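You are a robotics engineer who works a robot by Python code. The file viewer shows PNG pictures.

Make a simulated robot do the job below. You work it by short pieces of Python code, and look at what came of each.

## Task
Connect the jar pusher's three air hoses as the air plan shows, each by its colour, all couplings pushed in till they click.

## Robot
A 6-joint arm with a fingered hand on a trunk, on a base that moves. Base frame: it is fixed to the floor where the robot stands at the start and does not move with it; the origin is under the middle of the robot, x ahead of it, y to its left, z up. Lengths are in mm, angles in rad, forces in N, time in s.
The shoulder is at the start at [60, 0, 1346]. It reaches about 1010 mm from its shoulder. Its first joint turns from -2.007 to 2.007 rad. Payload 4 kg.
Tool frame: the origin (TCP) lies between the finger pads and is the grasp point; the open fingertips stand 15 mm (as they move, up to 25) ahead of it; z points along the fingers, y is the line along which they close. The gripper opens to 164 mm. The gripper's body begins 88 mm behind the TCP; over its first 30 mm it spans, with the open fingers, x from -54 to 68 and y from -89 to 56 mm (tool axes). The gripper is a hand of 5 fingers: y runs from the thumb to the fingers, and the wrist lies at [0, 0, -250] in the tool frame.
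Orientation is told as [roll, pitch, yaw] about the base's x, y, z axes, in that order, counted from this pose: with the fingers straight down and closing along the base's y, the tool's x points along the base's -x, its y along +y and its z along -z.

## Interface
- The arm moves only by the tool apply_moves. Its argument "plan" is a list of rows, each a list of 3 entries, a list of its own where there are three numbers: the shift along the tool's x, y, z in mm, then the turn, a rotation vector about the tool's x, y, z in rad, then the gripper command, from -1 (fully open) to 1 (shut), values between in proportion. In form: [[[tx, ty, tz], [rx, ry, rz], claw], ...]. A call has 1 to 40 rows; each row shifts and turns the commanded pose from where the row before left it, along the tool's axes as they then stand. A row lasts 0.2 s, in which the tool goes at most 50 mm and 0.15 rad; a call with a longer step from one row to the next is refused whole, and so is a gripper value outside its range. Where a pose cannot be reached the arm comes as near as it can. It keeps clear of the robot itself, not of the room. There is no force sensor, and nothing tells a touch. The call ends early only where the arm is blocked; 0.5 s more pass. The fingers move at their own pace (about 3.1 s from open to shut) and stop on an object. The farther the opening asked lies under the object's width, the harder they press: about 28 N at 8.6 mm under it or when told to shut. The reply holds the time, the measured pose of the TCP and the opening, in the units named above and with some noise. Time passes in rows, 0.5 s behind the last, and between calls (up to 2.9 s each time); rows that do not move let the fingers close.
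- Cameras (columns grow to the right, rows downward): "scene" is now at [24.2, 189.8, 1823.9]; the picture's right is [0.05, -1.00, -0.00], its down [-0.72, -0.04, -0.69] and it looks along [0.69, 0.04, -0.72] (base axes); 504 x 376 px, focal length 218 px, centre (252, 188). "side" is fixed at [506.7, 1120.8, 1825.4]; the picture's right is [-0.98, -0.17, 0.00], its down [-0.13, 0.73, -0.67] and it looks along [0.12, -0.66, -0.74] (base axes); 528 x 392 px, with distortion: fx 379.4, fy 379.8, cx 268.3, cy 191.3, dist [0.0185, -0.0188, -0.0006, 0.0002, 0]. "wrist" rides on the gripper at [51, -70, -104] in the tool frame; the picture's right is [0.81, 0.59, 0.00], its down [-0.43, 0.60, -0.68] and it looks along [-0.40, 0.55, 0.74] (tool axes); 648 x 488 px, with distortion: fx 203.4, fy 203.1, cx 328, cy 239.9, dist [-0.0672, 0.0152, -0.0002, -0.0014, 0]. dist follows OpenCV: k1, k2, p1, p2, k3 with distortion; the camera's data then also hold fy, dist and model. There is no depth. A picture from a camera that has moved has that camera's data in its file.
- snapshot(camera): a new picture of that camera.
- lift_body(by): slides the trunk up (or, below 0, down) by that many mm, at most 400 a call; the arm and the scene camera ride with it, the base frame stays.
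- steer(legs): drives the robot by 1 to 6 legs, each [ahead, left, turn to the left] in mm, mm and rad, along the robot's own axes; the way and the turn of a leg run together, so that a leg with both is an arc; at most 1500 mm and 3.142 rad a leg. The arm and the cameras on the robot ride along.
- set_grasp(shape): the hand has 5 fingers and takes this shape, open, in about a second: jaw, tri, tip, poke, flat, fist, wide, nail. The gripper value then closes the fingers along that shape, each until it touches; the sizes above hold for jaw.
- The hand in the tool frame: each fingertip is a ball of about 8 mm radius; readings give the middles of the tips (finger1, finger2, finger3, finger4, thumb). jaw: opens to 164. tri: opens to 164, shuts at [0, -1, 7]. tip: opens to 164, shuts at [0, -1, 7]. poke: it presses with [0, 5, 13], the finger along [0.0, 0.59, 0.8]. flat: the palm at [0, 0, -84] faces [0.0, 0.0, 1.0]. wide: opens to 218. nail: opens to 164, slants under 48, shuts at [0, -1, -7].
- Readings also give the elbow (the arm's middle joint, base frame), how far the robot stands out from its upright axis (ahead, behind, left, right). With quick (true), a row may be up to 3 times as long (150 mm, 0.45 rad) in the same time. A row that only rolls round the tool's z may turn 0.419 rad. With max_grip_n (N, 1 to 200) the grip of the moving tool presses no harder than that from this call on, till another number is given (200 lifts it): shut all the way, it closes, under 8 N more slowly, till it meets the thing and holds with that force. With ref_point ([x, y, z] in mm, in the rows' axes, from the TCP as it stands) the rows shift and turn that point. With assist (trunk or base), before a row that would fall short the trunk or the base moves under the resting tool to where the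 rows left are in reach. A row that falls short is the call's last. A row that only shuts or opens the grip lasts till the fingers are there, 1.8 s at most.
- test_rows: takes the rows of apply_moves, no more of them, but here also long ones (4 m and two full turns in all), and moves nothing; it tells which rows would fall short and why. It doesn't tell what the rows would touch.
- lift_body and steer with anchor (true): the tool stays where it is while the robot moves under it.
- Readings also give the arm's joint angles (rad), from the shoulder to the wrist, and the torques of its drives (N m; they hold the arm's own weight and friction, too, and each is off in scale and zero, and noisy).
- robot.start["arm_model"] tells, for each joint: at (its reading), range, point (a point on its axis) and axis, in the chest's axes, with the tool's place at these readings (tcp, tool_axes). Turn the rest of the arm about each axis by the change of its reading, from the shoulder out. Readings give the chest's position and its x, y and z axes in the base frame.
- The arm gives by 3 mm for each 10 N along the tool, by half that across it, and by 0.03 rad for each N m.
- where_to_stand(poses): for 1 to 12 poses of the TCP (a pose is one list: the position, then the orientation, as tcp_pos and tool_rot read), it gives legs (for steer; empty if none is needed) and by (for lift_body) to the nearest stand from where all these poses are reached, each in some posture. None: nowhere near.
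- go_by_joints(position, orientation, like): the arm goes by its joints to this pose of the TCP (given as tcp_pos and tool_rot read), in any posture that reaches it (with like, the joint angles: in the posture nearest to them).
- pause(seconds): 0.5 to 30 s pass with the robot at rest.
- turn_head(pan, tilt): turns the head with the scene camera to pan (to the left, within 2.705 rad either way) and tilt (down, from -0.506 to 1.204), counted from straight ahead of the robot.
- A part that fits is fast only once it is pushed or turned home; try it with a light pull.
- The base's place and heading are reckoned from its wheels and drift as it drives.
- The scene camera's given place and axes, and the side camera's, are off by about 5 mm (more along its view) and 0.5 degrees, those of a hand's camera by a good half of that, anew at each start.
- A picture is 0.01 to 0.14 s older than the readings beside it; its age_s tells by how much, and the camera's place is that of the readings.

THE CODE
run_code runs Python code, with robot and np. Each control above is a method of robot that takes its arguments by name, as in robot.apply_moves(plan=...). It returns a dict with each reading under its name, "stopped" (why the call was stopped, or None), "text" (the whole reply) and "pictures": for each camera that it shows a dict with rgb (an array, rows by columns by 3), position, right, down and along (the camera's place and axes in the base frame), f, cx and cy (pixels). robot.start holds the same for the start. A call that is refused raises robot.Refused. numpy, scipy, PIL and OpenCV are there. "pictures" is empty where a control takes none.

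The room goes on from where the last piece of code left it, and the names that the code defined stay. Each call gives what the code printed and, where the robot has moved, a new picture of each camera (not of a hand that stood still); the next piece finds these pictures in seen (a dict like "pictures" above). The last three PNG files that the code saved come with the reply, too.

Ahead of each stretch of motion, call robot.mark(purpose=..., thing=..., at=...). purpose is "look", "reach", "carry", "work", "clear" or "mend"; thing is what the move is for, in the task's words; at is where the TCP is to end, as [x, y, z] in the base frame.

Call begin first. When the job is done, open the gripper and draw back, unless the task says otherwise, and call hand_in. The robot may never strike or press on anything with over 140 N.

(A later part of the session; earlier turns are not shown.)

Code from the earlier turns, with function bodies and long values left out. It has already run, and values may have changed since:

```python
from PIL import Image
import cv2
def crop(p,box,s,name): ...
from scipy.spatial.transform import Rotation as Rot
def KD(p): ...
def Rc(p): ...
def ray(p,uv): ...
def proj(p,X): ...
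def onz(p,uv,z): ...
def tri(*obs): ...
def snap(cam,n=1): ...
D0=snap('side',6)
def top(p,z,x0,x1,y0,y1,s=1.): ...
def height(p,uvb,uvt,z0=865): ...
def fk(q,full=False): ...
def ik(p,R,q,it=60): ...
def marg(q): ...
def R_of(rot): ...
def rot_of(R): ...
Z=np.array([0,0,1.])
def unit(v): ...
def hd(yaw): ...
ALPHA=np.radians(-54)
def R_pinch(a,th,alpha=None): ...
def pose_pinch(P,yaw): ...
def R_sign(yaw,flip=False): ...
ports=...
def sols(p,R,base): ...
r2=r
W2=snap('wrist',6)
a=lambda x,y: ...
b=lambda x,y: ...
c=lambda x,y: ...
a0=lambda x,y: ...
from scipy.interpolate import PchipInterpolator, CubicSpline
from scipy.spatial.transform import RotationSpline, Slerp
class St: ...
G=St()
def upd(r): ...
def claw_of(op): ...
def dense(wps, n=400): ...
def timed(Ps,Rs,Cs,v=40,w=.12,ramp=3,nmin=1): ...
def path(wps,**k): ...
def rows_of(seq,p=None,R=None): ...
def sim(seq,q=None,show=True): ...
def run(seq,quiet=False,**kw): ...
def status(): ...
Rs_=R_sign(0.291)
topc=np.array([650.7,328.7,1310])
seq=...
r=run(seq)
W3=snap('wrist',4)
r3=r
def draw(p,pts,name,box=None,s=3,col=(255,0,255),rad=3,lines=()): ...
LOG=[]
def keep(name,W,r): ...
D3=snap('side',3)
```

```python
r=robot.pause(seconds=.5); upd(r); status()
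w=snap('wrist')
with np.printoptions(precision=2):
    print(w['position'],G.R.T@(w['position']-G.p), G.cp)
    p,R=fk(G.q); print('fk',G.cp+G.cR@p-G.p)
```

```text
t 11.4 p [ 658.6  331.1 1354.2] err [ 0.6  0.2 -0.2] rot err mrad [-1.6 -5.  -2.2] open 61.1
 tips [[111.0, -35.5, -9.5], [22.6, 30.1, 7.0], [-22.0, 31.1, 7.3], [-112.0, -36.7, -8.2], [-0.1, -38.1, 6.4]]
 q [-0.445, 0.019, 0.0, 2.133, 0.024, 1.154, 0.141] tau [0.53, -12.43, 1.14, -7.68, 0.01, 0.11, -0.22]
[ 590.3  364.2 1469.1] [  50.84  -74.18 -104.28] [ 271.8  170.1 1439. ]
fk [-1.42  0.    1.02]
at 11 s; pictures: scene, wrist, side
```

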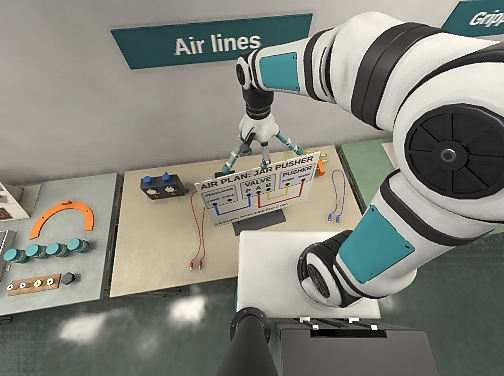

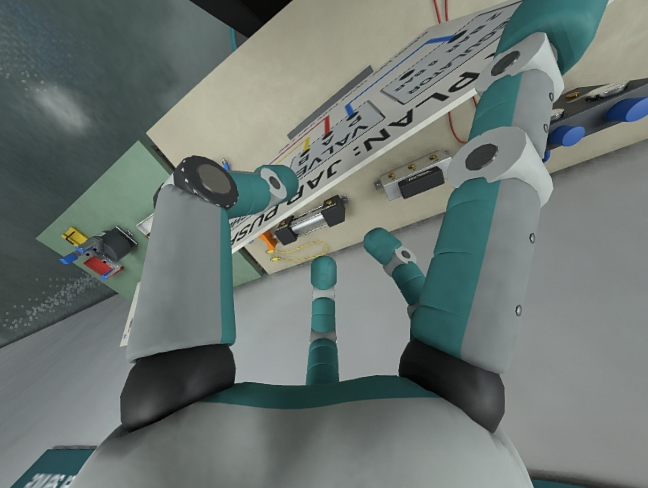

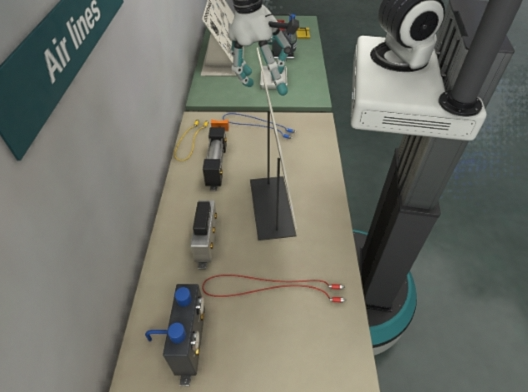

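```python
gp=topc+25*Rs_[:,2]-4*Rs_[:,1]
r=run(path([(topc-15*Rs_[:,2]-4*Rs_[:,1],Rs_,claw_of(50)),(gp,Rs_,claw_of(36))],v=25))
r=run([(gp,Rs_,1.)])
W4=snap('wrist',3); keep('w4',W4,r)
print(G.R.T@(W4['position']-G.p))
```

```text
t 13.0 p [ 643.   325.9 1285.9] err [ 0.1 -0.5 -0.1] rot err mrad [-2.2 -3.1 -2.2] open 39.0
 tips [[111.0, -36.0, -8.1], [13.6, 20.4, 4.1], [-14.0, 18.6, 4.8], [-109.8, -36.5, -7.9], [0.0, -24.6, 5.3]]
 q [-0.45, 0.096, 0.0, 2.248, 0.028, 0.962, 0.14] tau [0.25, -13.62, 0.73, -6.38, 0.04, 0.08, -0.19]
t 15.6 p [ 643.8  326.7 1284.1] err [ 0.9  0.3 -1.9] rot err mrad [-3.6 -5.5 -2.2] open 0.7
 tips [[99.3, -32.1, -0.7], [6.5, 8.8, 7.1], [-4.7, 8.1, 7.6], [-98.3, -30.9, 1.2], [-0.4, -5.7, 6.6]]
 q [-0.449, 0.098, 0.0, 2.248, 0.028, 0.96, 0.141] tau [0.91, -15.13, 0.72, -8.13, 0.04, 0.15, -0.18]
[  51.4  -72.8 -103.6]
at 16 s; pictures: scene, wrist, side
```

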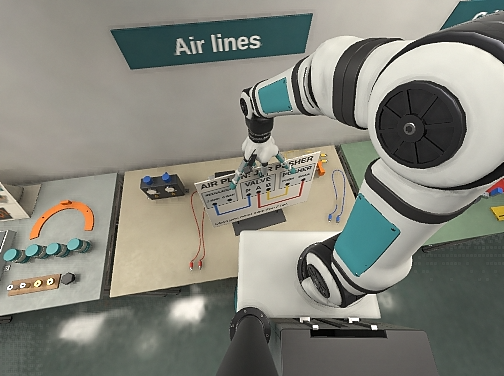

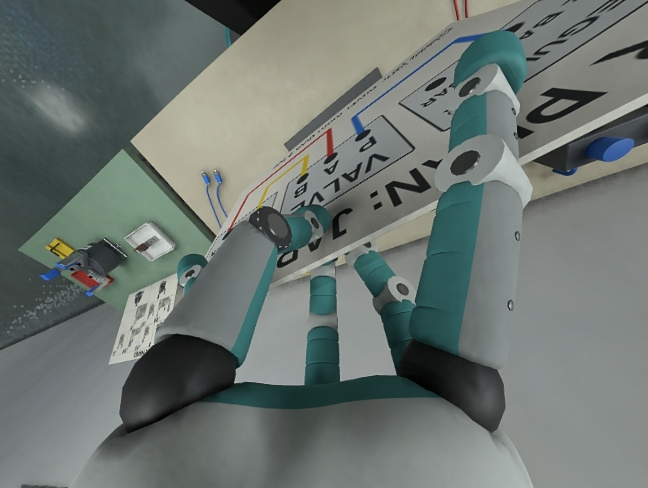

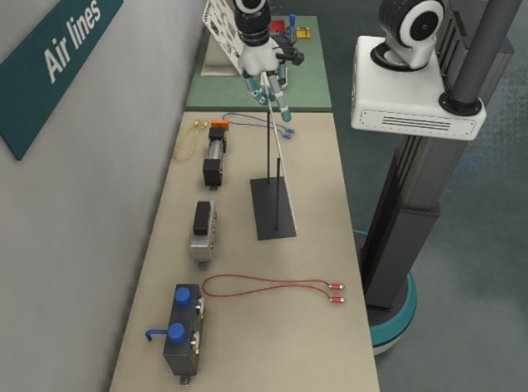

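```python
robot.mark(purpose='carry',thing='air plan sign, out of the way to the next bench',at=[590,-405,1286])
Dpre=snap('side',3)
r=run(path([(gp+15*Z,Rs_,1.)],v=5,ramp=1))
W5=snap('wrist',3); keep('w5',W5,r); D5=snap('side',3)
Image.fromarray(np.hstack([draw(Dpre,[],None,box=(220,20,330,260),s=4),draw(D5,[],None,box=(220,20,330,260),s=4)])).save('a.png')
```

```text
t 17.5 p [ 642.9  324.4 1301.4] err [ 0.  -2.   0.4] rot err mrad [-1.4 -5.9 -2.2] open 0.4
 tips [[95.8, -30.8, 1.1], [6.5, 8.8, 7.1], [-5.3, 7.1, 6.3], [-100.3, -33.5, -0.2], [-0.4, -5.7, 6.6]]
 q [-0.449, 0.065, 0.0, 2.236, 0.026, 1.004, 0.141] tau [0.67, -16.26, 1.13, -8.44, 0.04, 0.51, -0.24]
at 18 s; pictures: scene, wrist, side, a.png
```

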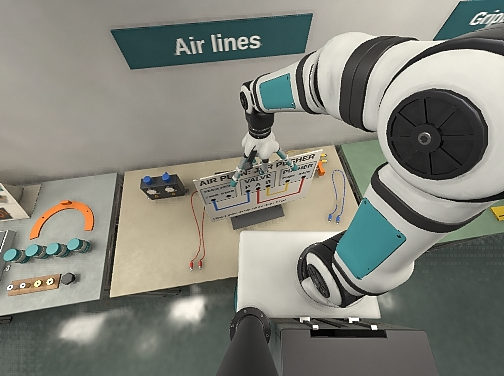

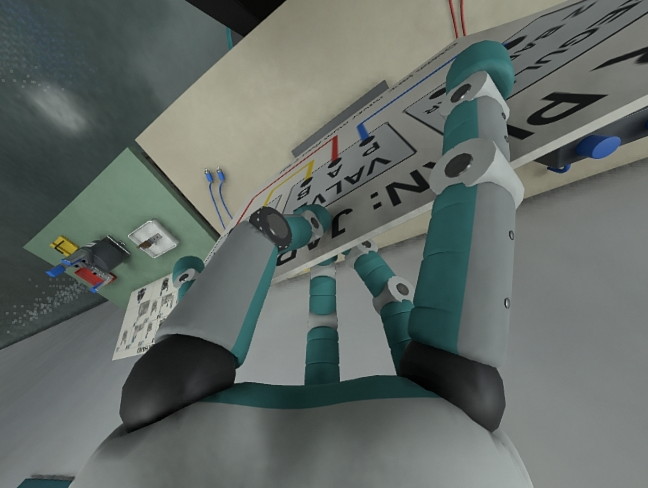

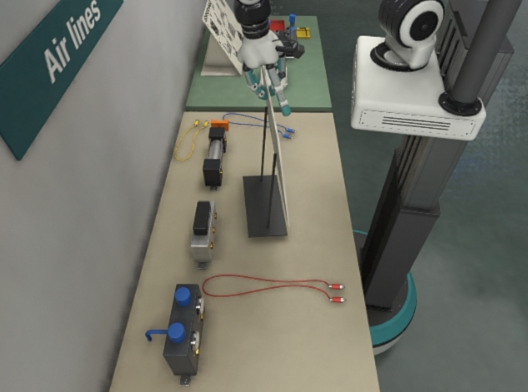

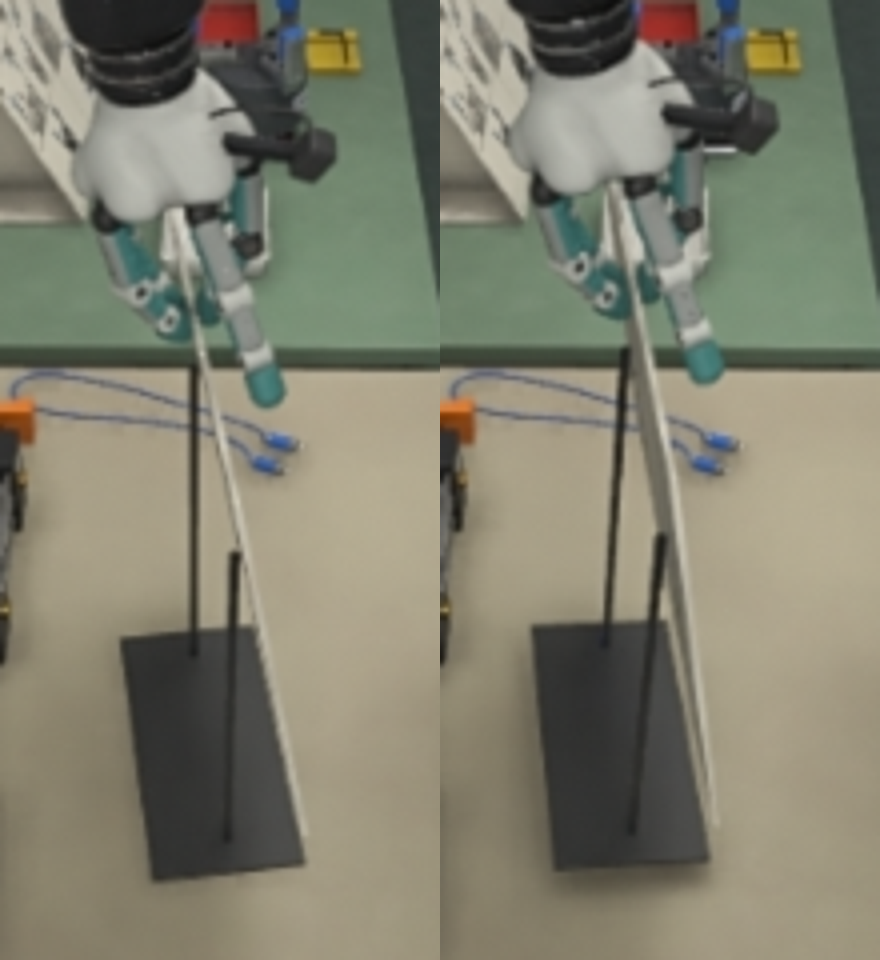

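```python
Rp=R_sign(0.19)
parkp=np.array([578,-412,gp[2]])
m=Slerp([0,1],Rot.from_matrix([Rs_,Rp]))
seq=path([(np.array([635,250,gp[2]+50]),m(.15).as_matrix(),1),(np.array([595,-250,gp[2]+50]),m(.9).as_matrix(),1),(parkp+22*Z,Rp,1)],v=32,ramp=6)
sim(seq); r=run(seq)
W6=snap('wrist',3); keep('w6',W6,r); D6=snap('side',3);S6=snap('scene',4)
print(G.R.T@(W6['position']-G.p))
draw(D6,[],'a.png',box=(220,0,360,130),s=7);
draw(S6,[],'b.png',box=(130,135,360,280),s=6);
```

```text
rows 30 end q [ 1.1   0.7   1.29 -0.17  1.2  -1.23] min margins [0.85 0.18 0.21 2.69 0.21 1.77] max step [0.09 0.07 0.09 0.02 0.02 0.08]
t 24.6 p [ 578.2 -412.4 1306.7] err [ 0.2 -0.4 -1.3] rot err mrad [-4.9 -1.2 -0.2] open 0.3
 tips [[95.8, -30.8, 1.1], [6.0, 7.0, 7.0], [-5.3, 7.1, 6.3], [-100.3, -33.5, -0.2], [-0.2, -7.4, 6.5]]
 q [1.1, 0.686, 0.0, 1.312, -0.176, 1.19, -1.22] tau [0.01, -30.83, 1.08, -11.34, -0.63, 0.0, -0.15]
[  52.6  -71.7 -104.5]
at 25 s; pictures: scene, wrist, side, a.png, b.png
```

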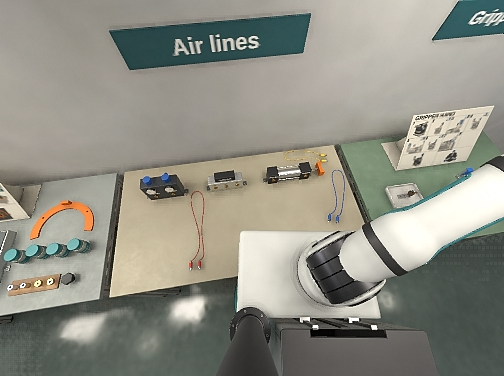

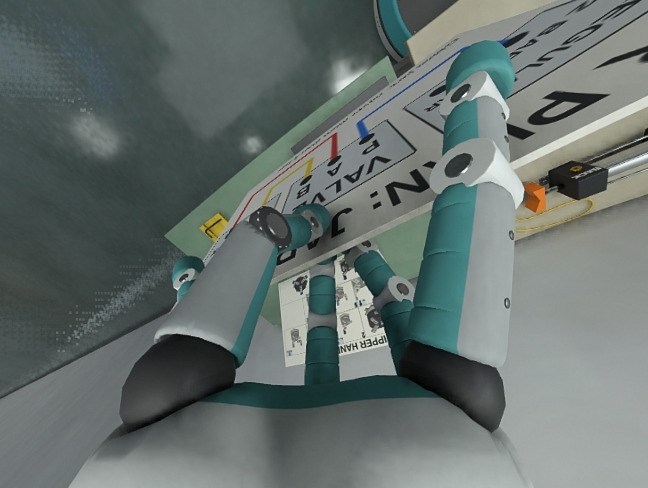

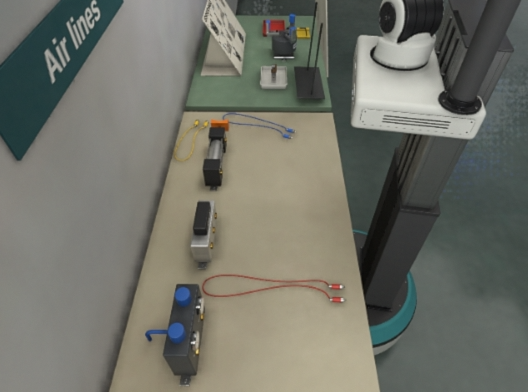

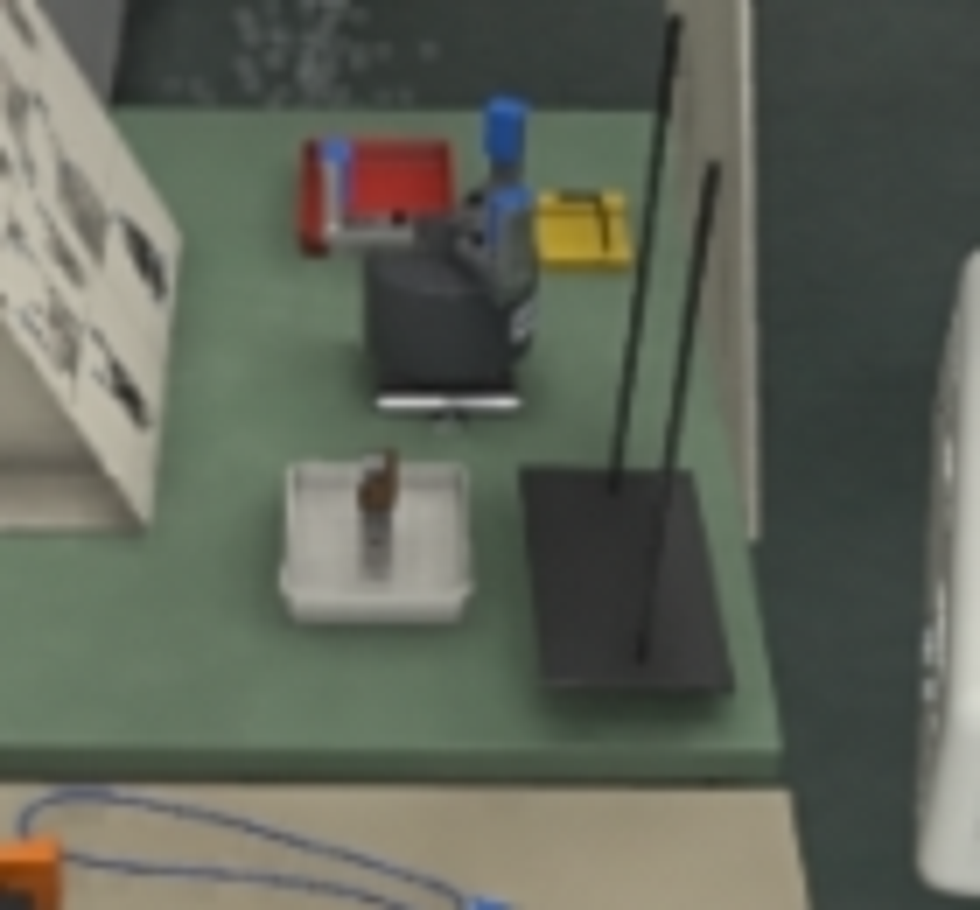

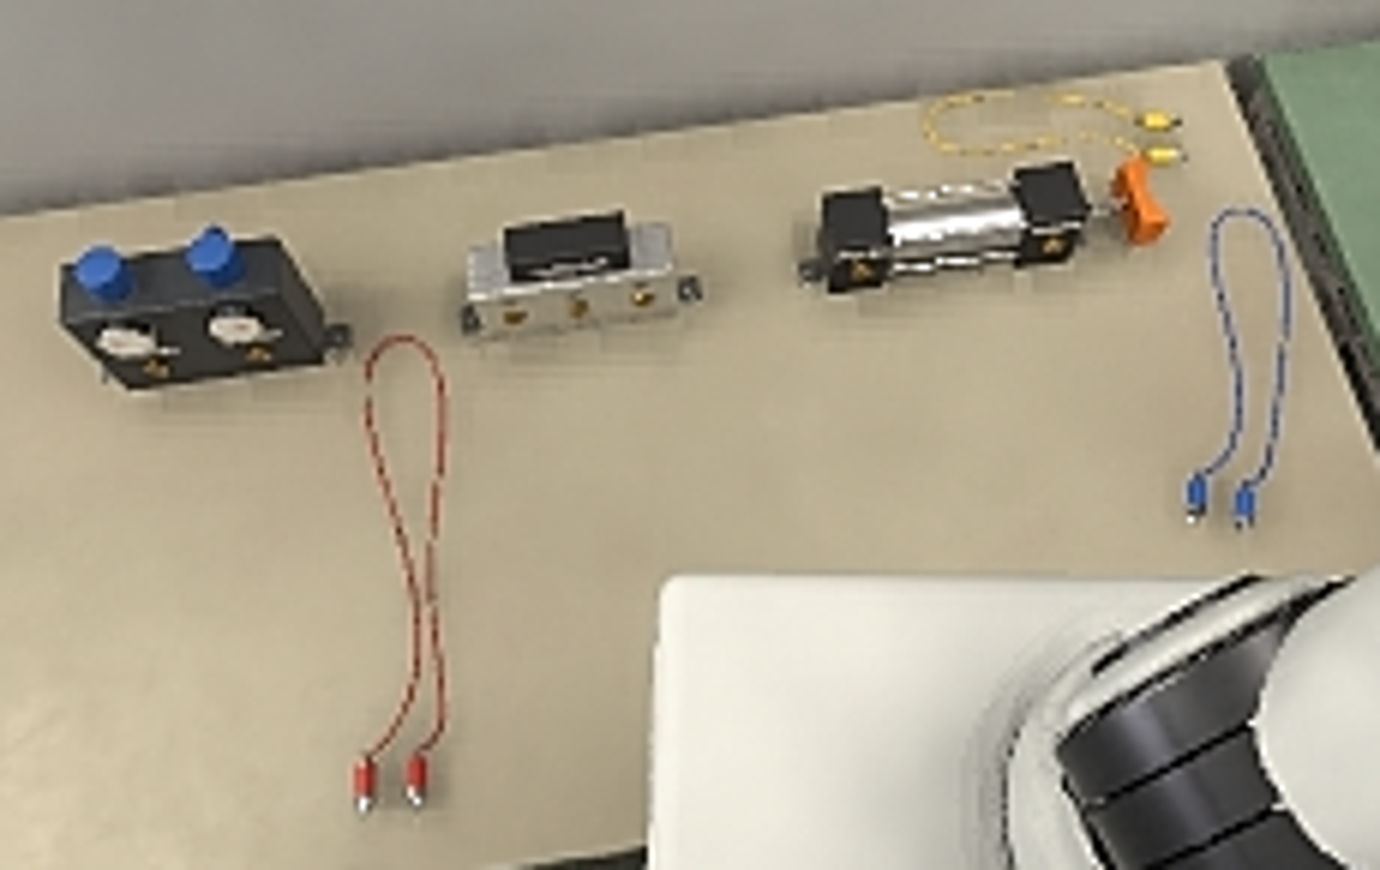

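```python
np_=hd(.17)
r=run(path([(parkp+4*Z,Rp,1),(parkp+18*np_-1.5*Z,Rp,1)],v=7,ramp=1))
W7=snap('wrist',2); D7=snap('side',3)
robot.mark(purpose='clear',thing='air plan sign',at=(G.pc-70*Rp[:,2]).tolist())
r=run([(G.pc,Rp,claw_of(50))])
W8=snap('wrist',3); keep('w8',W8,r); D8=snap('side',3)
G.parked=(G.pc.copy(),Rp.copy())
Image.fromarray(np.hstack([draw(D7,[],None,box=(260,0,340,120),s=7),draw(D8,[],None,box=(260,0,340,120),s=7)])).save('a.png')
```

```text
t 26.4 p [ 593.9 -408.9 1284.6] err [-1.8  0.1  0.1] rot err mrad [-2.1  0.3 -2.2] open 0.3
 tips [[95.8, -30.8, 1.1], [6.0, 7.0, 7.0], [-6.2, 5.7, 5.6], [-100.3, -33.5, -0.2], [-0.2, -7.4, 6.5]]
 q [1.073, 0.731, 0.0, 1.299, -0.178, 1.168, -1.187] tau [1.18, -27.11, 0.82, -9.52, -0.58, -0.33, -0.27]
t 28.1 p [ 594.6 -410.3 1284.3] err [-1.1 -1.3 -0.2] rot err mrad [-2.1  0.3 -0.2] open 49.7
 tips [[112.4, -37.0, -10.5], [19.0, 27.2, 7.2], [-19.1, 27.6, 7.4], [-112.7, -36.0, -11.3], [0.2, -33.0, 8.4]]
 q [1.073, 0.731, 0.0, 1.3, -0.178, 1.164, -1.189] tau [0.28, -26.16, 1.04, -8.16, -0.21, -0.03, -0.14]
at 28 s; pictures: scene, wrist, side, a.png
```

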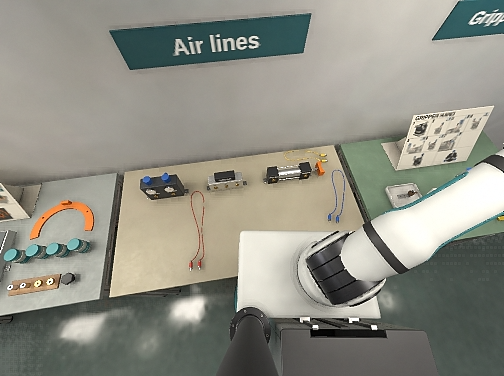

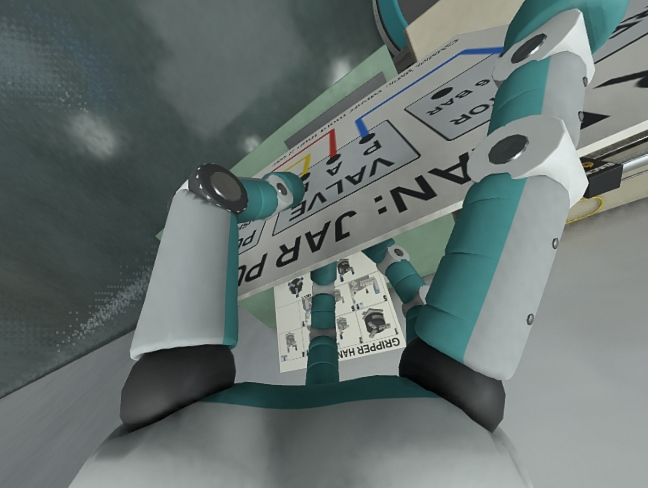

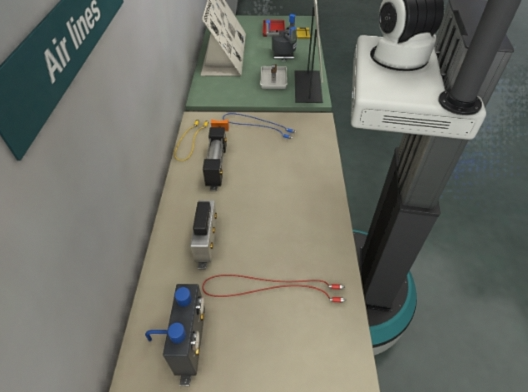

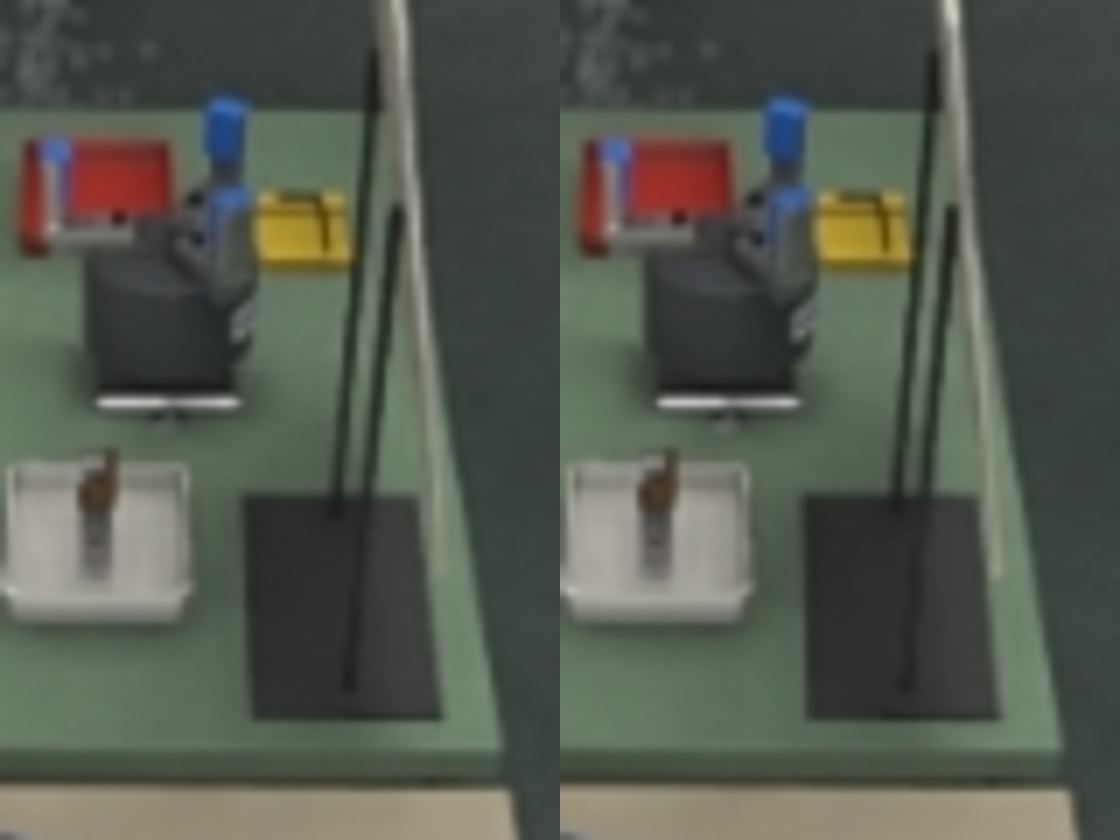

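```python
CR=np.array([[0.809,0.588,0.],[-0.432,0.595,-0.678],[-0.399,0.548,0.735]]).T
u,s,vt=np.linalg.svd(CR);CR=u@vt; CP=np.array([51.,-70,-104])
def camtool(W,cp=None,cr=None):
    cp=CP if cp is None else cp; cr=CR if cr is None else cr
    q=dict(W); q['position']=cp; q['right'],q['down'],q['along']=cr.T; return q
def onplane(p,uv,n,d):
    o,dd=ray(p,uv); n=np.array(n,float); return o+dd*(d-o@n)/(dd@n)
Wt=camtool(W3)
for nm,pp in [('open',[(181,161),(193,101)]),('r38',[(211,179),(272.5,183)]),('r33',[(226,186),(283,190)]),('r6',[(274,226),(313,220)])]:
    for off in (8,10): print(nm,off,[onplane(Wt,uv,(1,0,0),off) for uv in pp])
# side camera
Dt=dict(D3); L=LOG[1]; Dt['position']=L['R'].T@(D3['position']-L['p']); Dt['right'],Dt['down'],Dt['along']=(L['R'].T@Rc(D3)).T
f=lambda x,y:(210+x/8-.5+2,10+y/8-.5+2.5)
print([onplane(Dt,f(*q),(1,0,0),o) for q,o in [((520,180),0),((620,323),9),((567,428),8),((565,480),0)]])
n2=np.array([np.sin(np.radians(54)),-np.cos(np.radians(54)),0])
print([ (round(np.hypot(*X[:2]),1),round(X[2],1)) for X in [onplane(Dt,f(*q),n2,o) for q,o in [((230,283),0),((236,480),8),((288,563),8),((315,580),0)]]])
print('cam corners',[onplane(Dt,f(*q),(1,0,0),55) for q in [(660,140),(710,100),(660,195),(612,170),(640,75)]])
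draw(D3,[],'a.png',box=(220,10,310,100),s=11);
```

```text
open 8 [array([  8. , -76.9, -51.8]), array([  8. , -89.1, -23.3])]
open 10 [array([ 10. , -76.6, -54.3]), array([ 10. , -88.2, -27.1])]
r38 8 [array([  8. , -68.9, -49.4]), array([  8. , -51.2, -24.2])]
r38 10 [array([ 10. , -69. , -51.9]), array([ 10. , -52.1, -27.9])]
r33 8 [array([  8. , -64.6, -47.2]), array([  8. , -45.4, -21.8])]
r33 10 [array([ 10. , -64.9, -49.8]), array([ 10. , -46.5, -25.6])]
r6 8 [array([  8. , -44.2, -46.5]), array([  8. , -23.9, -21.2])]
r6 10 [array([ 10. , -45.4, -49.2]), array([ 10., -26., -25.])]
[array([  0. , -45.8, -83.6]), array([  9. , -66.8, -41.7]), array([  8. , -47.9, -12.9]), array([  0. , -45.5,   8.1])]
[(np.float64(44.6), np.float64(-86.0)), (np.float64(63.1), np.float64(-39.3)), (np.float64(52.9), np.float64(-7.2)), (np.float64(39.3), np.float64(8.8))]
cam corners [array([  55. ,  -78.8, -113.3]), array([  55. ,  -92.3, -120.6]), array([ 55. , -77.2, -99.2]), array([  55. ,  -65.9, -108.3]), array([  55. ,  -75.7, -130.5])]
at 28 s; pictures: a.png
```

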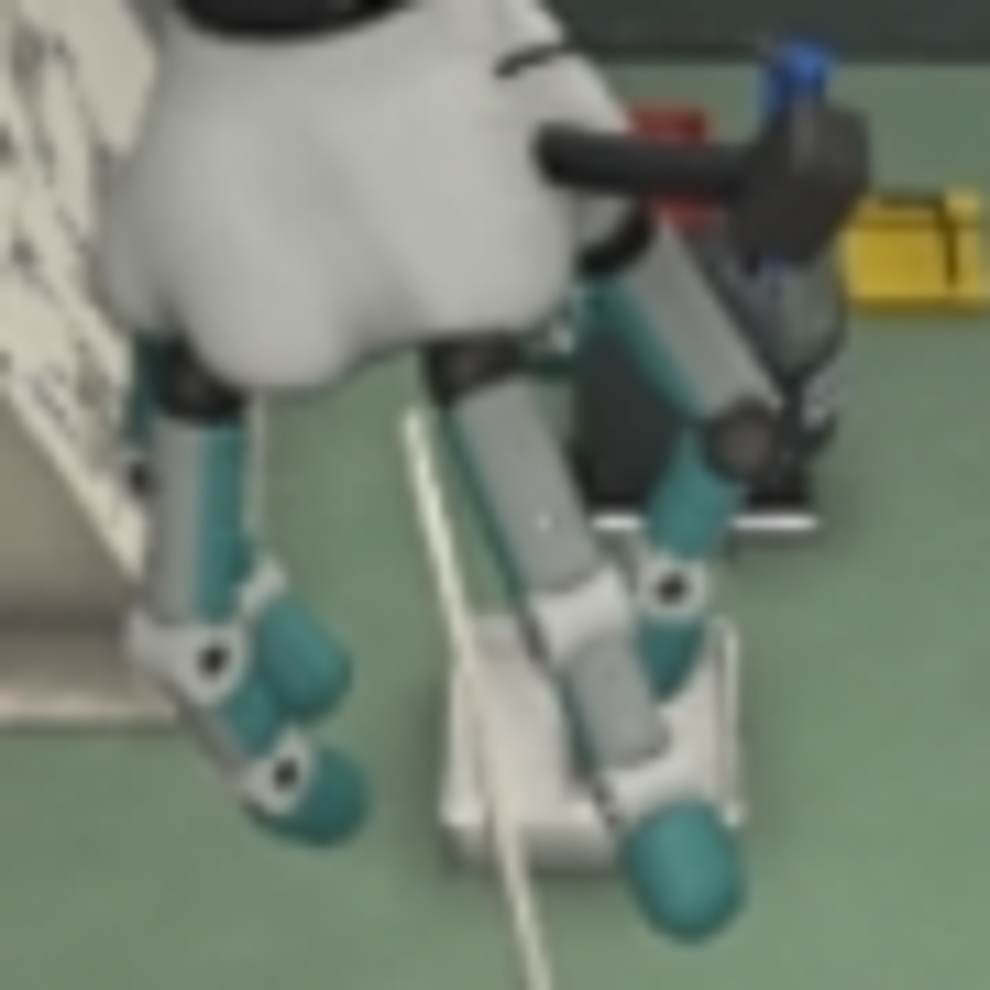

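```python
th=np.radians(48)
E=np.array([np.cos(ALPHA),np.sin(ALPHA),0]); 
def pin_at(r): return r*np.cos(np.radians(36))*E+7*Z
pin=pin_at(25.5)
def pose_pinch(P,yaw,th_=None,roll=0.,pitch=0.):
    a=hd(yaw); R=R_pinch(a,th if th_ is None else th_)
    R=Rot.from_rotvec(a*roll).as_matrix()@R
    if pitch: R=Rot.from_rotvec(np.cross(a,Z)*pitch).as_matrix()@R
    return np.array(P,float)-R@pin,R
a=lambda x,y:(S6,(130+x/6-.5,135+y/6-.5))
print([onz(*a(*q),872) for q in [(364,757),(365,808),(416,752),(416,803)]])
f=lambda x,y:(130+x/4-.5,90+y/4-.5)
print([onz(D0,f(*q),872) for q in [(799,838),(862,840),(795,785),(860,788)]])
way=(np.array([700,-120,1385.]),R_sign(.25))
way=(way[0],Rot.from_rotvec([0,-.25,0]).as_matrix()@way[1])
seq=path([(G.pc-62*Rp[:,2],Rp,claw_of(50)),(way[0],way[1],claw_of(50))],v=40)
Q=sim(seq)
pr,Rr=pose_pinch((470,592,1010),np.pi+.06)
base=G.cp-[0,0,100]
with np.printoptions(precision=2):
    ss=sols(pr,Rr,base); print(ss)
qa=Q[-1]; qb=[s for s in ss if s[4]<0][0]
for t in np.linspace(0,1,11):
    p,R,pts,ax=fk(qa+(qb-qa)*t,True); print(round(t,1),p+base,'wrist',pts[4]+base,'z',R[:,2].round(2).tolist())
```

```text
[array([430.8, 629.8, 872. ]), array([394.7, 624.5, 872. ]), array([434.3, 591.1, 872. ]), array([398.1, 587.2, 872. ])]
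[array([426.8, 622.8, 872. ]), array([384.9, 616.8, 872. ]), array([432.1, 583.7, 872. ]), array([387.7, 578.2, 872. ])]
rows 13 end q [ 0.67  0.08  1.97  0.02  0.99 -0.92] min margins [0.88 0.4  0.59 2.68 0.13 1.8 ] max step [0.06 0.09 0.12 0.05 0.06 0.05]
[array([-0.94,  0.91,  1.7 ,  0.66,  1.22,  2.94]), array([-0.94,  0.91,  1.7 , -2.48, -1.22, -0.2 ])]
0.0 [ 700.6 -119.3 1285.7] wrist [ 678.9 -108.6 1534.5] z [0.09, -0.04, -1.0]
0.1 [ 774.8 -125.  1269.4] wrist [ 735.3  -58.5 1507.1] z [0.16, -0.27, -0.95]
0.2 [ 867.4  -90.5 1262.4] wrist [ 782.5    3.5 1477.9] z [0.34, -0.38, -0.86]
0.3 [ 957.7   -4.8 1255.9] wrist [ 818.    75.3 1447.1] z [0.56, -0.32, -0.76]
0.4 [1018.6  128.7 1242. ] wrist [ 839.7  154.4 1414.7] z [0.72, -0.1, -0.69]
0.5 [1026.6  290.8 1216.3] wrist [ 846.   237.8 1380.9] z [0.72, 0.21, -0.66]
0.6 [ 971.   450.3 1178.7] wrist [ 836.3  322.2 1345.9] z [0.54, 0.51, -0.67]
0.7 [ 859.2  574.6 1133.6] wrist [ 810.4  404.2 1309.8] z [0.2, 0.68, -0.7]
0.8 [ 715.4  640.2 1088.4] wrist [ 769.1  480.3 1272.9] z [-0.21, 0.64, -0.74]
0.9 [ 572.6  641.2 1051.5] wrist [ 713.8  547.4 1235.3] z [-0.56, 0.38, -0.74]
1.0 [ 461.3  591.4 1030. ] wrist [ 646.7  602.6 1197.3] z [-0.74, -0.04, -0.67]
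at 28 s; pictures: none, as the robot has not moved
```

```python
r=run(seq); W9=snap('wrist',3); keep('w9',W9,r); print(G.R.T@(W9['position']-G.p))
robot.mark(purpose='reach',thing='red hose, first coupling',at=[410,587,885])
r=robot.set_grasp(shape='jaw'); G.claw=-1.
r=robot.lift_body(by=-100); upd(r); G.pc=G.pc+[0,0,-100]; status()
W10=snap('wrist',4); keep('w10',W10,r); print(G.R.T@(W10['position']-G.p), G.cp)
def wrist_of(q): return fk(q,True)[2][4]
def arm3(w,q):
    q=q.copy()
    for k in range(40):
        p,R,pts,ax=fk(q,True); e=w-pts[4]
        if np.linalg.norm(e)<1e-3: break
        J=np.cross(ax[:3],pts[4]-pts[:3]).T; q[:3]+=np.clip(np.linalg.solve(J,e),-.3,.3)
    return q
def jpath(goal,qgoal,wmid=(),qmid=None,claw=None,n=120,**k):
    # wrist centre along a smooth line, wrist joints in even steps; ends exactly at goal
    q0_,_=ik(G.cR.T@(G.pc-G.cp),G.cR.T@G.Rc,G.q); q1_,e=ik(G.cR.T@(goal[0]-G.cp),G.cR.T@goal[1],qgoal)
    Wp=np.array([wrist_of(q0_)]+[G.cR.T@(np.array(w)-G.cp) for w in wmid]+[wrist_of(q1_)])
    t=np.r_[0,np.cumsum(np.linalg.norm(np.diff(Wp,axis=0),axis=1))]; t/=t[-1]; s=np.linspace(0,1,n)
    Ws=PchipInterpolator(t,Wp)(s)
    if qmid is None: Qw=q0_[3:]+np.outer(s,q1_[3:]-q0_[3:])
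    else: Qw=PchipInterpolator([0]+[m[0] for m in qmid]+[1],np.array([q0_[3:]]+[m[1] for m in qmid]+[q1_[3:]]))(s)
    q=q0_.copy();Ps=[];Rs=[]
    for w,qw in zip(Ws,Qw):
        q[3:]=qw; q=arm3(w,q); p,R=fk(q); Ps.append(G.cp+G.cR@p); Rs.append(G.cR@R)
    c1=G.claw if claw is None else claw
    return timed(np.array(Ps),Rot.from_matrix(Rs),G.claw+(c1-G.claw)*s,**k)
pr,Rr=pose_pinch((450,590,985),np.pi+.11)
seq=jpath((pr,Rr),[-.94,.91,1.7,-2.48,-1.22,-.2],wmid=[(660,120,1290),(640,380,1215)],claw=claw_of(70),v=45,w=.14)
Q=sim(seq)
for (p,R,c),q in zip(seq[::2],Q[1::2]): print(p,q.round(2).tolist())
print(robot.test_rows(plan=rows_of(seq))['text'])
```

```text
t 31.8 p [ 698.9 -119.7 1385.4] err [-1.1  0.3  0.4] rot err mrad [2.1 0.8 2.2] open 50.2
 tips [[112.4, -37.0, -10.5], [19.0, 27.2, 7.2], [-19.3, 27.2, 5.8], [-112.7, -36.0, -11.3], [0.2, -33.0, 8.4]]
 q [0.674, 0.087, 0.0, 1.967, 0.028, 0.997, -0.935] tau [0.71, -14.01, 1.01, -8.27, 0.01, -0.14, -0.16]
[  49.7  -70.5 -103.7]
t 34.6 p [ 698.8 -121.3 1286. ] err [-1.2 -1.3  1. ] rot err mrad [2.1 0.8 2.2] open 163.8
 tips [[85.6, -27.2, 6.5], [53.0, 72.9, 7.1], [-52.6, 72.3, 6.9], [-86.0, -27.5, 6.4], [0.0, -89.8, 7.0]]
 q [0.674, 0.089, 0.0, 1.969, 0.028, 0.991, -0.935] tau [0.63, -14.44, 0.72, -7.82, -0.01, -0.35, -0.23]
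[  52.   -69.2 -104.2] [ 269.3  167.7 1342.1]
rows 32 end q [-0.98  0.96  1.7  -2.48 -1.19 -0.24] min margins [0.98 0.4  0.12 0.38 0.22 2.07] max step [0.07 0.04 0.08 0.12 0.11 0.07]
[ 695.7 -119.3 1274.8] [0.66, 0.1, 1.99, -0.01, 0.96, -0.92]
[ 678.7 -112.3 1225.1] [0.6, 0.11, 2.12, -0.17, 0.82, -0.87]
[ 674.9  -88.1 1163.3] [0.5, 0.17, 2.26, -0.41, 0.61, -0.81]
[ 688.8  -46.8 1116.6] [0.39, 0.23, 2.35, -0.62, 0.43, -0.75]
[ 707.5   10.  1080.1] [0.27, 0.3, 2.4, -0.8, 0.27, -0.7]
[ 722.5   79.  1052.8] [0.15, 0.36, 2.43, -0.96, 0.13, -0.66]
[ 727.6  156.9 1033.5] [0.03, 0.41, 2.44, -1.07, -0.0, -0.66]
[ 719.   239.1 1019.9] [-0.11, 0.46, 2.44, -1.26, -0.12, -0.58]
[ 696.7  320.3 1011.1] [-0.25, 0.51, 2.41, -1.39, -0.24, -0.54]
[ 662.2  395.8 1006.4] [-0.38, 0.56, 2.37, -1.53, -0.36, -0.5]
[ 618.1  461.4 1005. ] [-0.51, 0.61, 2.31, -1.67, -0.49, -0.46]
[ 568.4  513.4 1005.6] [-0.63, 0.67, 2.23, -1.82, -0.62, -0.42]
[ 518.9  550.2 1007.3] [-0.73, 0.73, 2.13, -1.98, -0.76, -0.38]
[ 476.6  572.8 1008.5] [-0.83, 0.8, 2.0, -2.15, -0.9, -0.33]
[ 448.8  584.2 1007.8] [-0.92, 0.89, 1.84, -2.34, -1.06, -0.28]
[ 441.8  588.3 1005.6] [-0.97, 0.95, 1.73, -2.46, -1.17, -0.25]
would fall short: row 14, 15, 16, 17, 18, 19, 21, 23, 25 (row 14: joint 6 at its end (1 is at the shoulder); short by 11.0 mm and 0.035 rad; another posture of the arm reaches the last pose; with assist the robot looks for a place from which the rows are in reach)
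fingertips at the last pose, as now bent (base frame): [[493.0, 541.0, 947.0], [428.0, 501.0, 1021.0], [378.0, 582.0, 1067.0], [409.0, 672.0, 1022.0], [480.0, 646.0, 947.0]]
at 35 s; pictures: scene, wrist, side
```

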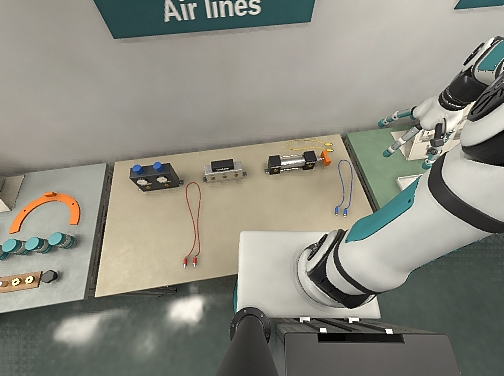

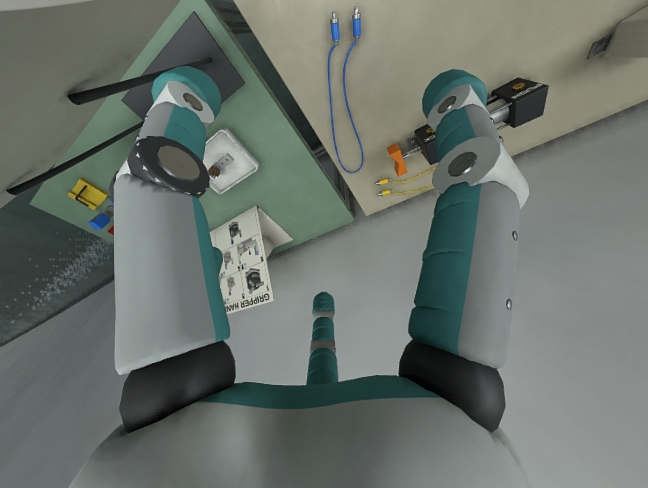

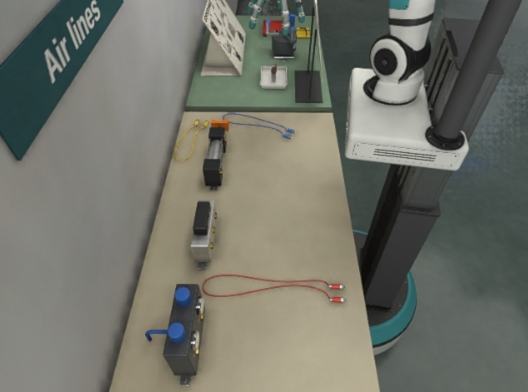

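```python
def short(seq):
    t=robot.test_rows(plan=rows_of(seq))['text']; return t.split('\n')[0][:200]
cands=[]
for qm in ([(0.3,(-.45,.25,-.75)),(0.5,(-.55,-.25,-.6))],[(0.3,(-.9,.25,-.75)),(0.5,(-1.0,-.25,-.6))]):
  for v in (42,45,48):
    seq=jpath((pr,Rr),[-.94,.91,1.7,-2.48,-1.22,-.2],wmid=[(690,120,1320),(660,380,1235)],qmid=qm,claw=claw_of(70),v=v,w=.145)
    Q=sim(seq,show=False); i=np.argmin(np.abs(Q[:,4])); print(len(seq),Q[i-1:i+2,4].round(2).tolist(),Q[-1].round(2).tolist(),short(seq)); cands.append(seq)
```

```text
36 [0.11, 0.02, -0.07] [-0.98, 0.96, 1.7, -2.48, -1.19, -0.24] every row is in reach
35 [0.08, -0.01, -0.1] [-0.98, 0.96, 1.7, -2.48, -1.19, -0.24] every row is in reach
34 [0.15, 0.05, -0.05] [-0.98, 0.96, 1.7, -2.48, -1.19, -0.24] every row is in reach
37 [0.06, -0.02, -0.09] [-0.98, 0.96, 1.7, -2.48, -1.19, -0.24] would fall short: row 14 (row 14: the arm can't take that pose from this posture; short by 9.0 mm and 0.017 rad; another posture of the arm reaches the last pose; with assist the robot looks for a pla
36 [0.12, 0.04, -0.04] [-0.98, 0.96, 1.7, -2.48, -1.19, -0.24] would fall short: row 14, 15, 16, 17, 18, 19, 21, 23, 26 (row 14: the arm can't take that pose from this posture; short by 21.0 mm and 0.052 rad; another posture of the arm reaches the last pose; with
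35 [0.1, 0.01, -0.07] [-0.98, 0.96, 1.7, -2.48, -1.19, -0.24] every row is in reach
at 35 s; pictures: scene, wrist, side
```

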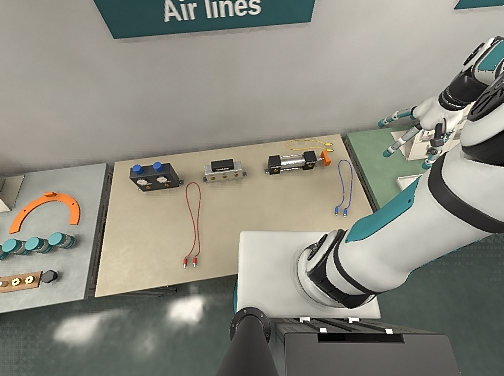

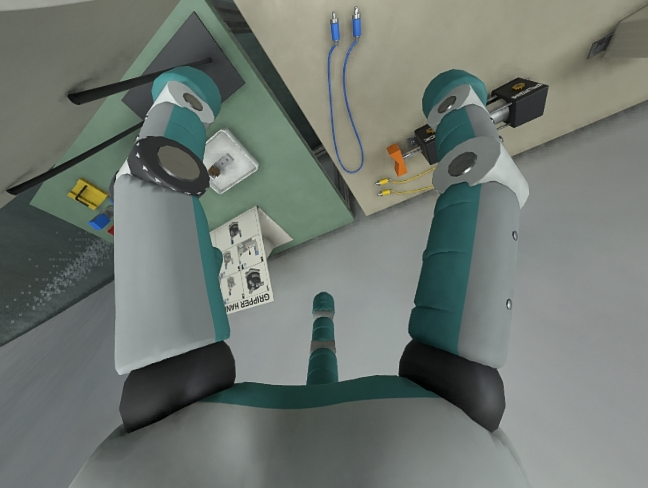

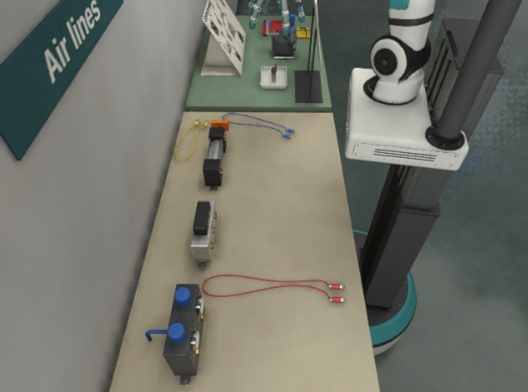

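```python
seq=cands[2]; Q=sim(seq)
for i,((p,R,c),q) in enumerate(zip(seq,Q[1:])):
    cam=camtool(W10,p+R@CP,R@CR)
    if i%2==0: print(i,p,'cam',cam['position'],q.round(2).tolist(),'A px',proj(cam,ports['A']))
```

```text
rows 34 end q [-0.98  0.96  1.7  -2.48 -1.19 -0.24] min margins [0.98 0.4  0.2  0.38 0.22 2.07] max step [0.08 0.04 0.08 0.12 0.14 0.03]
0 [ 698.9 -118.6 1274.9] cam [ 610.2  -81.5 1370.2] [0.65, 0.1, 1.99, -0.01, 0.95, -0.92] A px [905.5 -95. ]
2 [ 700.3 -106.1 1228.3] cam [ 609.6  -70.2 1322.1] [0.57, 0.12, 2.1, -0.15, 0.78, -0.88] A px [1017.3   13.3]
4 [ 725.5  -58.5 1164.2] cam [ 624.5  -37.9 1251.9] [0.43, 0.18, 2.24, -0.34, 0.5, -0.82] A px [806.  201.9]
6 [ 759.6   16.1 1118.3] cam [ 649.6   12.1 1197.1] [0.28, 0.26, 2.32, -0.45, 0.26, -0.75] A px [642.  239.3]
8 [ 790.3  101.1 1091.8] cam [ 675.5   72.7 1157.6] [0.13, 0.33, 2.35, -0.49, 0.05, -0.69] A px [572.9 223. ]
10 [ 810.   192.3 1079.6] cam [ 695.8  140.3 1130.4] [-0.02, 0.38, 2.36, -0.52, -0.14, -0.64] A px [523.8 191. ]
12 [ 812.3  286.3 1074.3] cam [ 706.4  210.7 1111.5] [-0.16, 0.44, 2.36, -0.57, -0.29, -0.59] A px [471.5 156.1]
14 [ 798.2  379.4 1073.3] cam [ 709.5  280.2 1098.1] [-0.3, 0.49, 2.34, -0.66, -0.42, -0.54] A px [412.8 113.1]
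16 [ 767.3  468.3 1074.7] cam [ 704.9  348.9 1087.9] [-0.43, 0.54, 2.3, -0.8, -0.54, -0.5] A px [339.7  41.2]
18 [ 719.7  547.2 1076.1] cam [ 691.7  414.9 1078.9] [-0.54, 0.59, 2.24, -0.96, -0.66, -0.46] A px [ 161.7 -268.2]
20 [ 661.9  606.4 1075.5] cam [ 671.3  471.5 1070.4] [-0.63, 0.65, 2.18, -1.16, -0.76, -0.42] A px [ 882664.6 1592761.5]
22 [ 599.6  643.8 1072.3] cam [ 646.1  517.2 1061.9] [-0.71, 0.71, 2.11, -1.36, -0.85, -0.39] A px [512.8 523.5]
24 [ 539.7  659.9 1065.3] cam [ 619.8  551.6 1052.8] [-0.78, 0.76, 2.03, -1.58, -0.93, -0.35] A px [410.4 381.7]
26 [ 489.1  656.6 1053.9] cam [ 596.5  575.  1042.6] [-0.84, 0.81, 1.95, -1.81, -1.01, -0.32] A px [350.5 333.6]
28 [ 454.   638.4 1038.4] cam [ 580.   589.6 1031.1] [-0.9, 0.87, 1.86, -2.05, -1.08, -0.29] A px [296.4 314.9]
30 [ 438.7  611.2 1019.9] cam [ 573.4  598.5 1019. ] [-0.95, 0.92, 1.77, -2.3, -1.15, -0.26] A px [237.6 317.1]
32 [ 440.2  592.7 1007.5] cam [ 575.1  602.9 1011.7] [-0.97, 0.95, 1.71, -2.45, -1.18, -0.24] A px [193.  330.3]
at 35 s; pictures: none, as the robot has not moved
```

```python
r=run(seq); W11=snap('wrist',4); keep('w11',W11,r); print(G.R.T@(W11['position']-G.p))
draw(W11,list(G.p+G.tips@G.R.T)+[(413,586,872),(409,624,872)],'a.png',box=(200,20,450,300),s=4);
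```

```text
t 43.4 p [ 444.2  589.5 1005.3] err [2.8 0.4 0.3] rot err mrad [ 5.5  2.4 -4.7] open 70.6
 tips [[41.3, -12.7, 5.0], [24.8, 35.1, 6.0], [-24.8, 34.7, 5.7], [-40.3, -12.1, 7.5], [0.1, -42.5, 7.2]]
 q [-0.976, 0.949, 0.0, 1.717, -2.478, -1.185, -0.25] tau [0.45, -24.54, 0.94, -3.57, 0.34, -0.96, -0.21]
[  50.1  -68.9 -102.6]
at 43 s; pictures: scene, wrist, side, a.png
```

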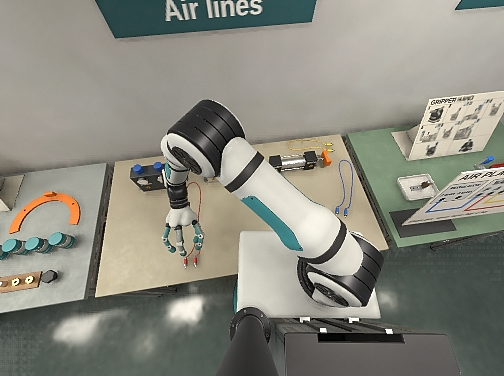

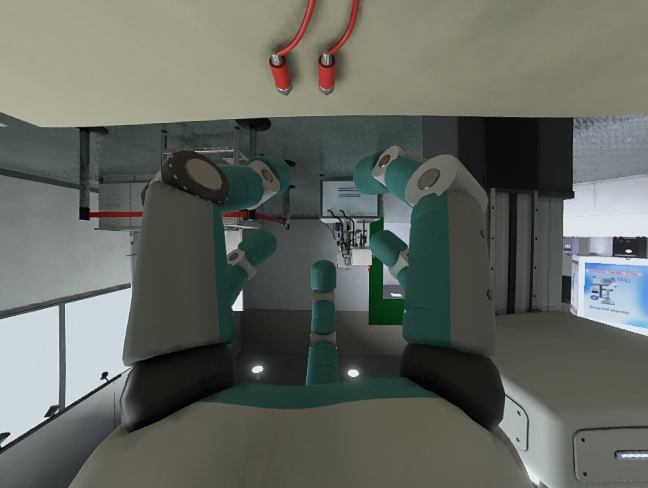

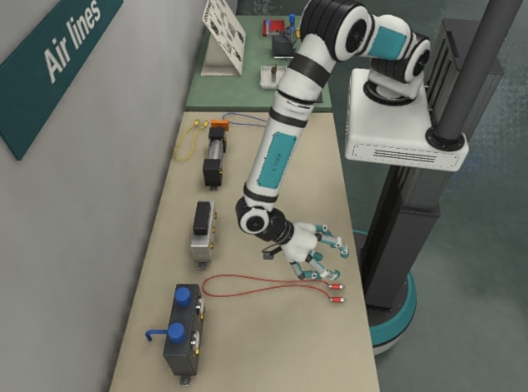

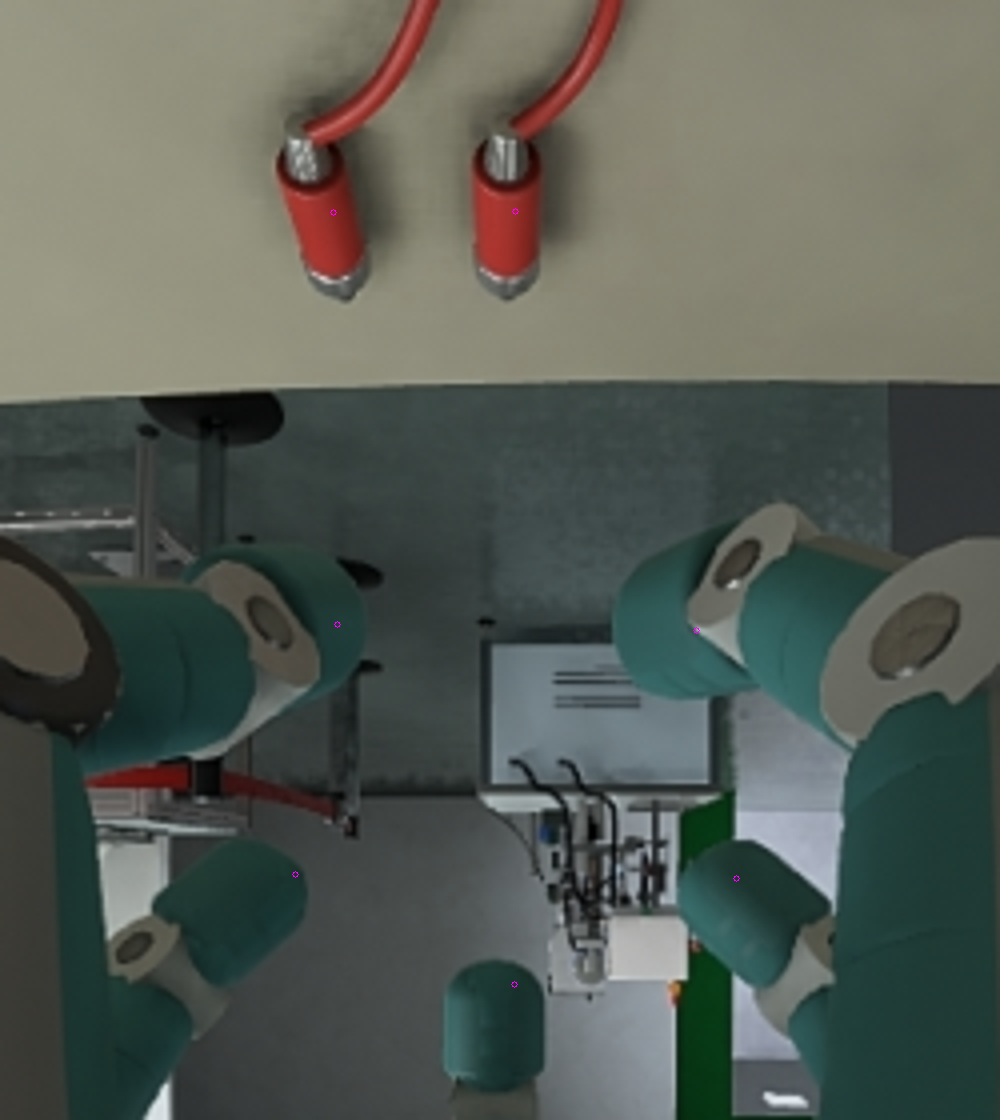

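```python
draw(W11,[],'a.png',box=(255,35,355,105),s=12);
def camL(L,cp=None,cr=None):
    cp=CP if cp is None else cp; cr=CR if cr is None else cr
    return camtool(L['W'],L['p']+L['R']@cp,L['R']@cr)
f=lambda x,y:(200+(x+.5)/4-.5,20+(y+.5)/4-.5)
for cam in (W11,camL(LOG[-1])):
    for pp in ([(507,165),(507,258),(507,298)],[(310,165),(334,258),(345,299)]):
        X=np.array([onz(cam,f(*q),872) for q in pp]); d=X[1]-X[0]; print(X.round(1).tolist(),np.arctan2(-d[1],-d[0]))
    print('edge',[onz(cam,uv,865) for uv in [(40,126),(200,120.3),(400,115),(600,116.5)]])
```

```text
[[424.2, 588.8, 872.0], [399.6, 586.4, 872.0], [386.6, 585.1, 872.0]] 0.09759500055225882
[[420.3, 627.1, 872.0], [395.6, 625.1, 872.0], [382.2, 624.0, 872.0]] 0.08013469107977296
edge [array([286.8, 952.9, 865. ]), array([317.5, 736. , 865. ]), array([353.2, 494.6, 865. ]), array([388. , 258.7, 865. ])]
[[425.5, 589.3, 872.0], [400.7, 586.9, 872.0], [387.6, 585.7, 872.0]] 0.09596797853709038
[[421.5, 627.8, 872.0], [396.7, 625.8, 872.0], [383.1, 624.7, 872.0]] 0.0777713311118574
edge [array([286.8, 956.3, 865. ]), array([318. , 737.4, 865. ]), array([354. , 494.9, 865. ]), array([388.9, 259.1, 865. ])]
at 43 s; pictures: a.png
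```

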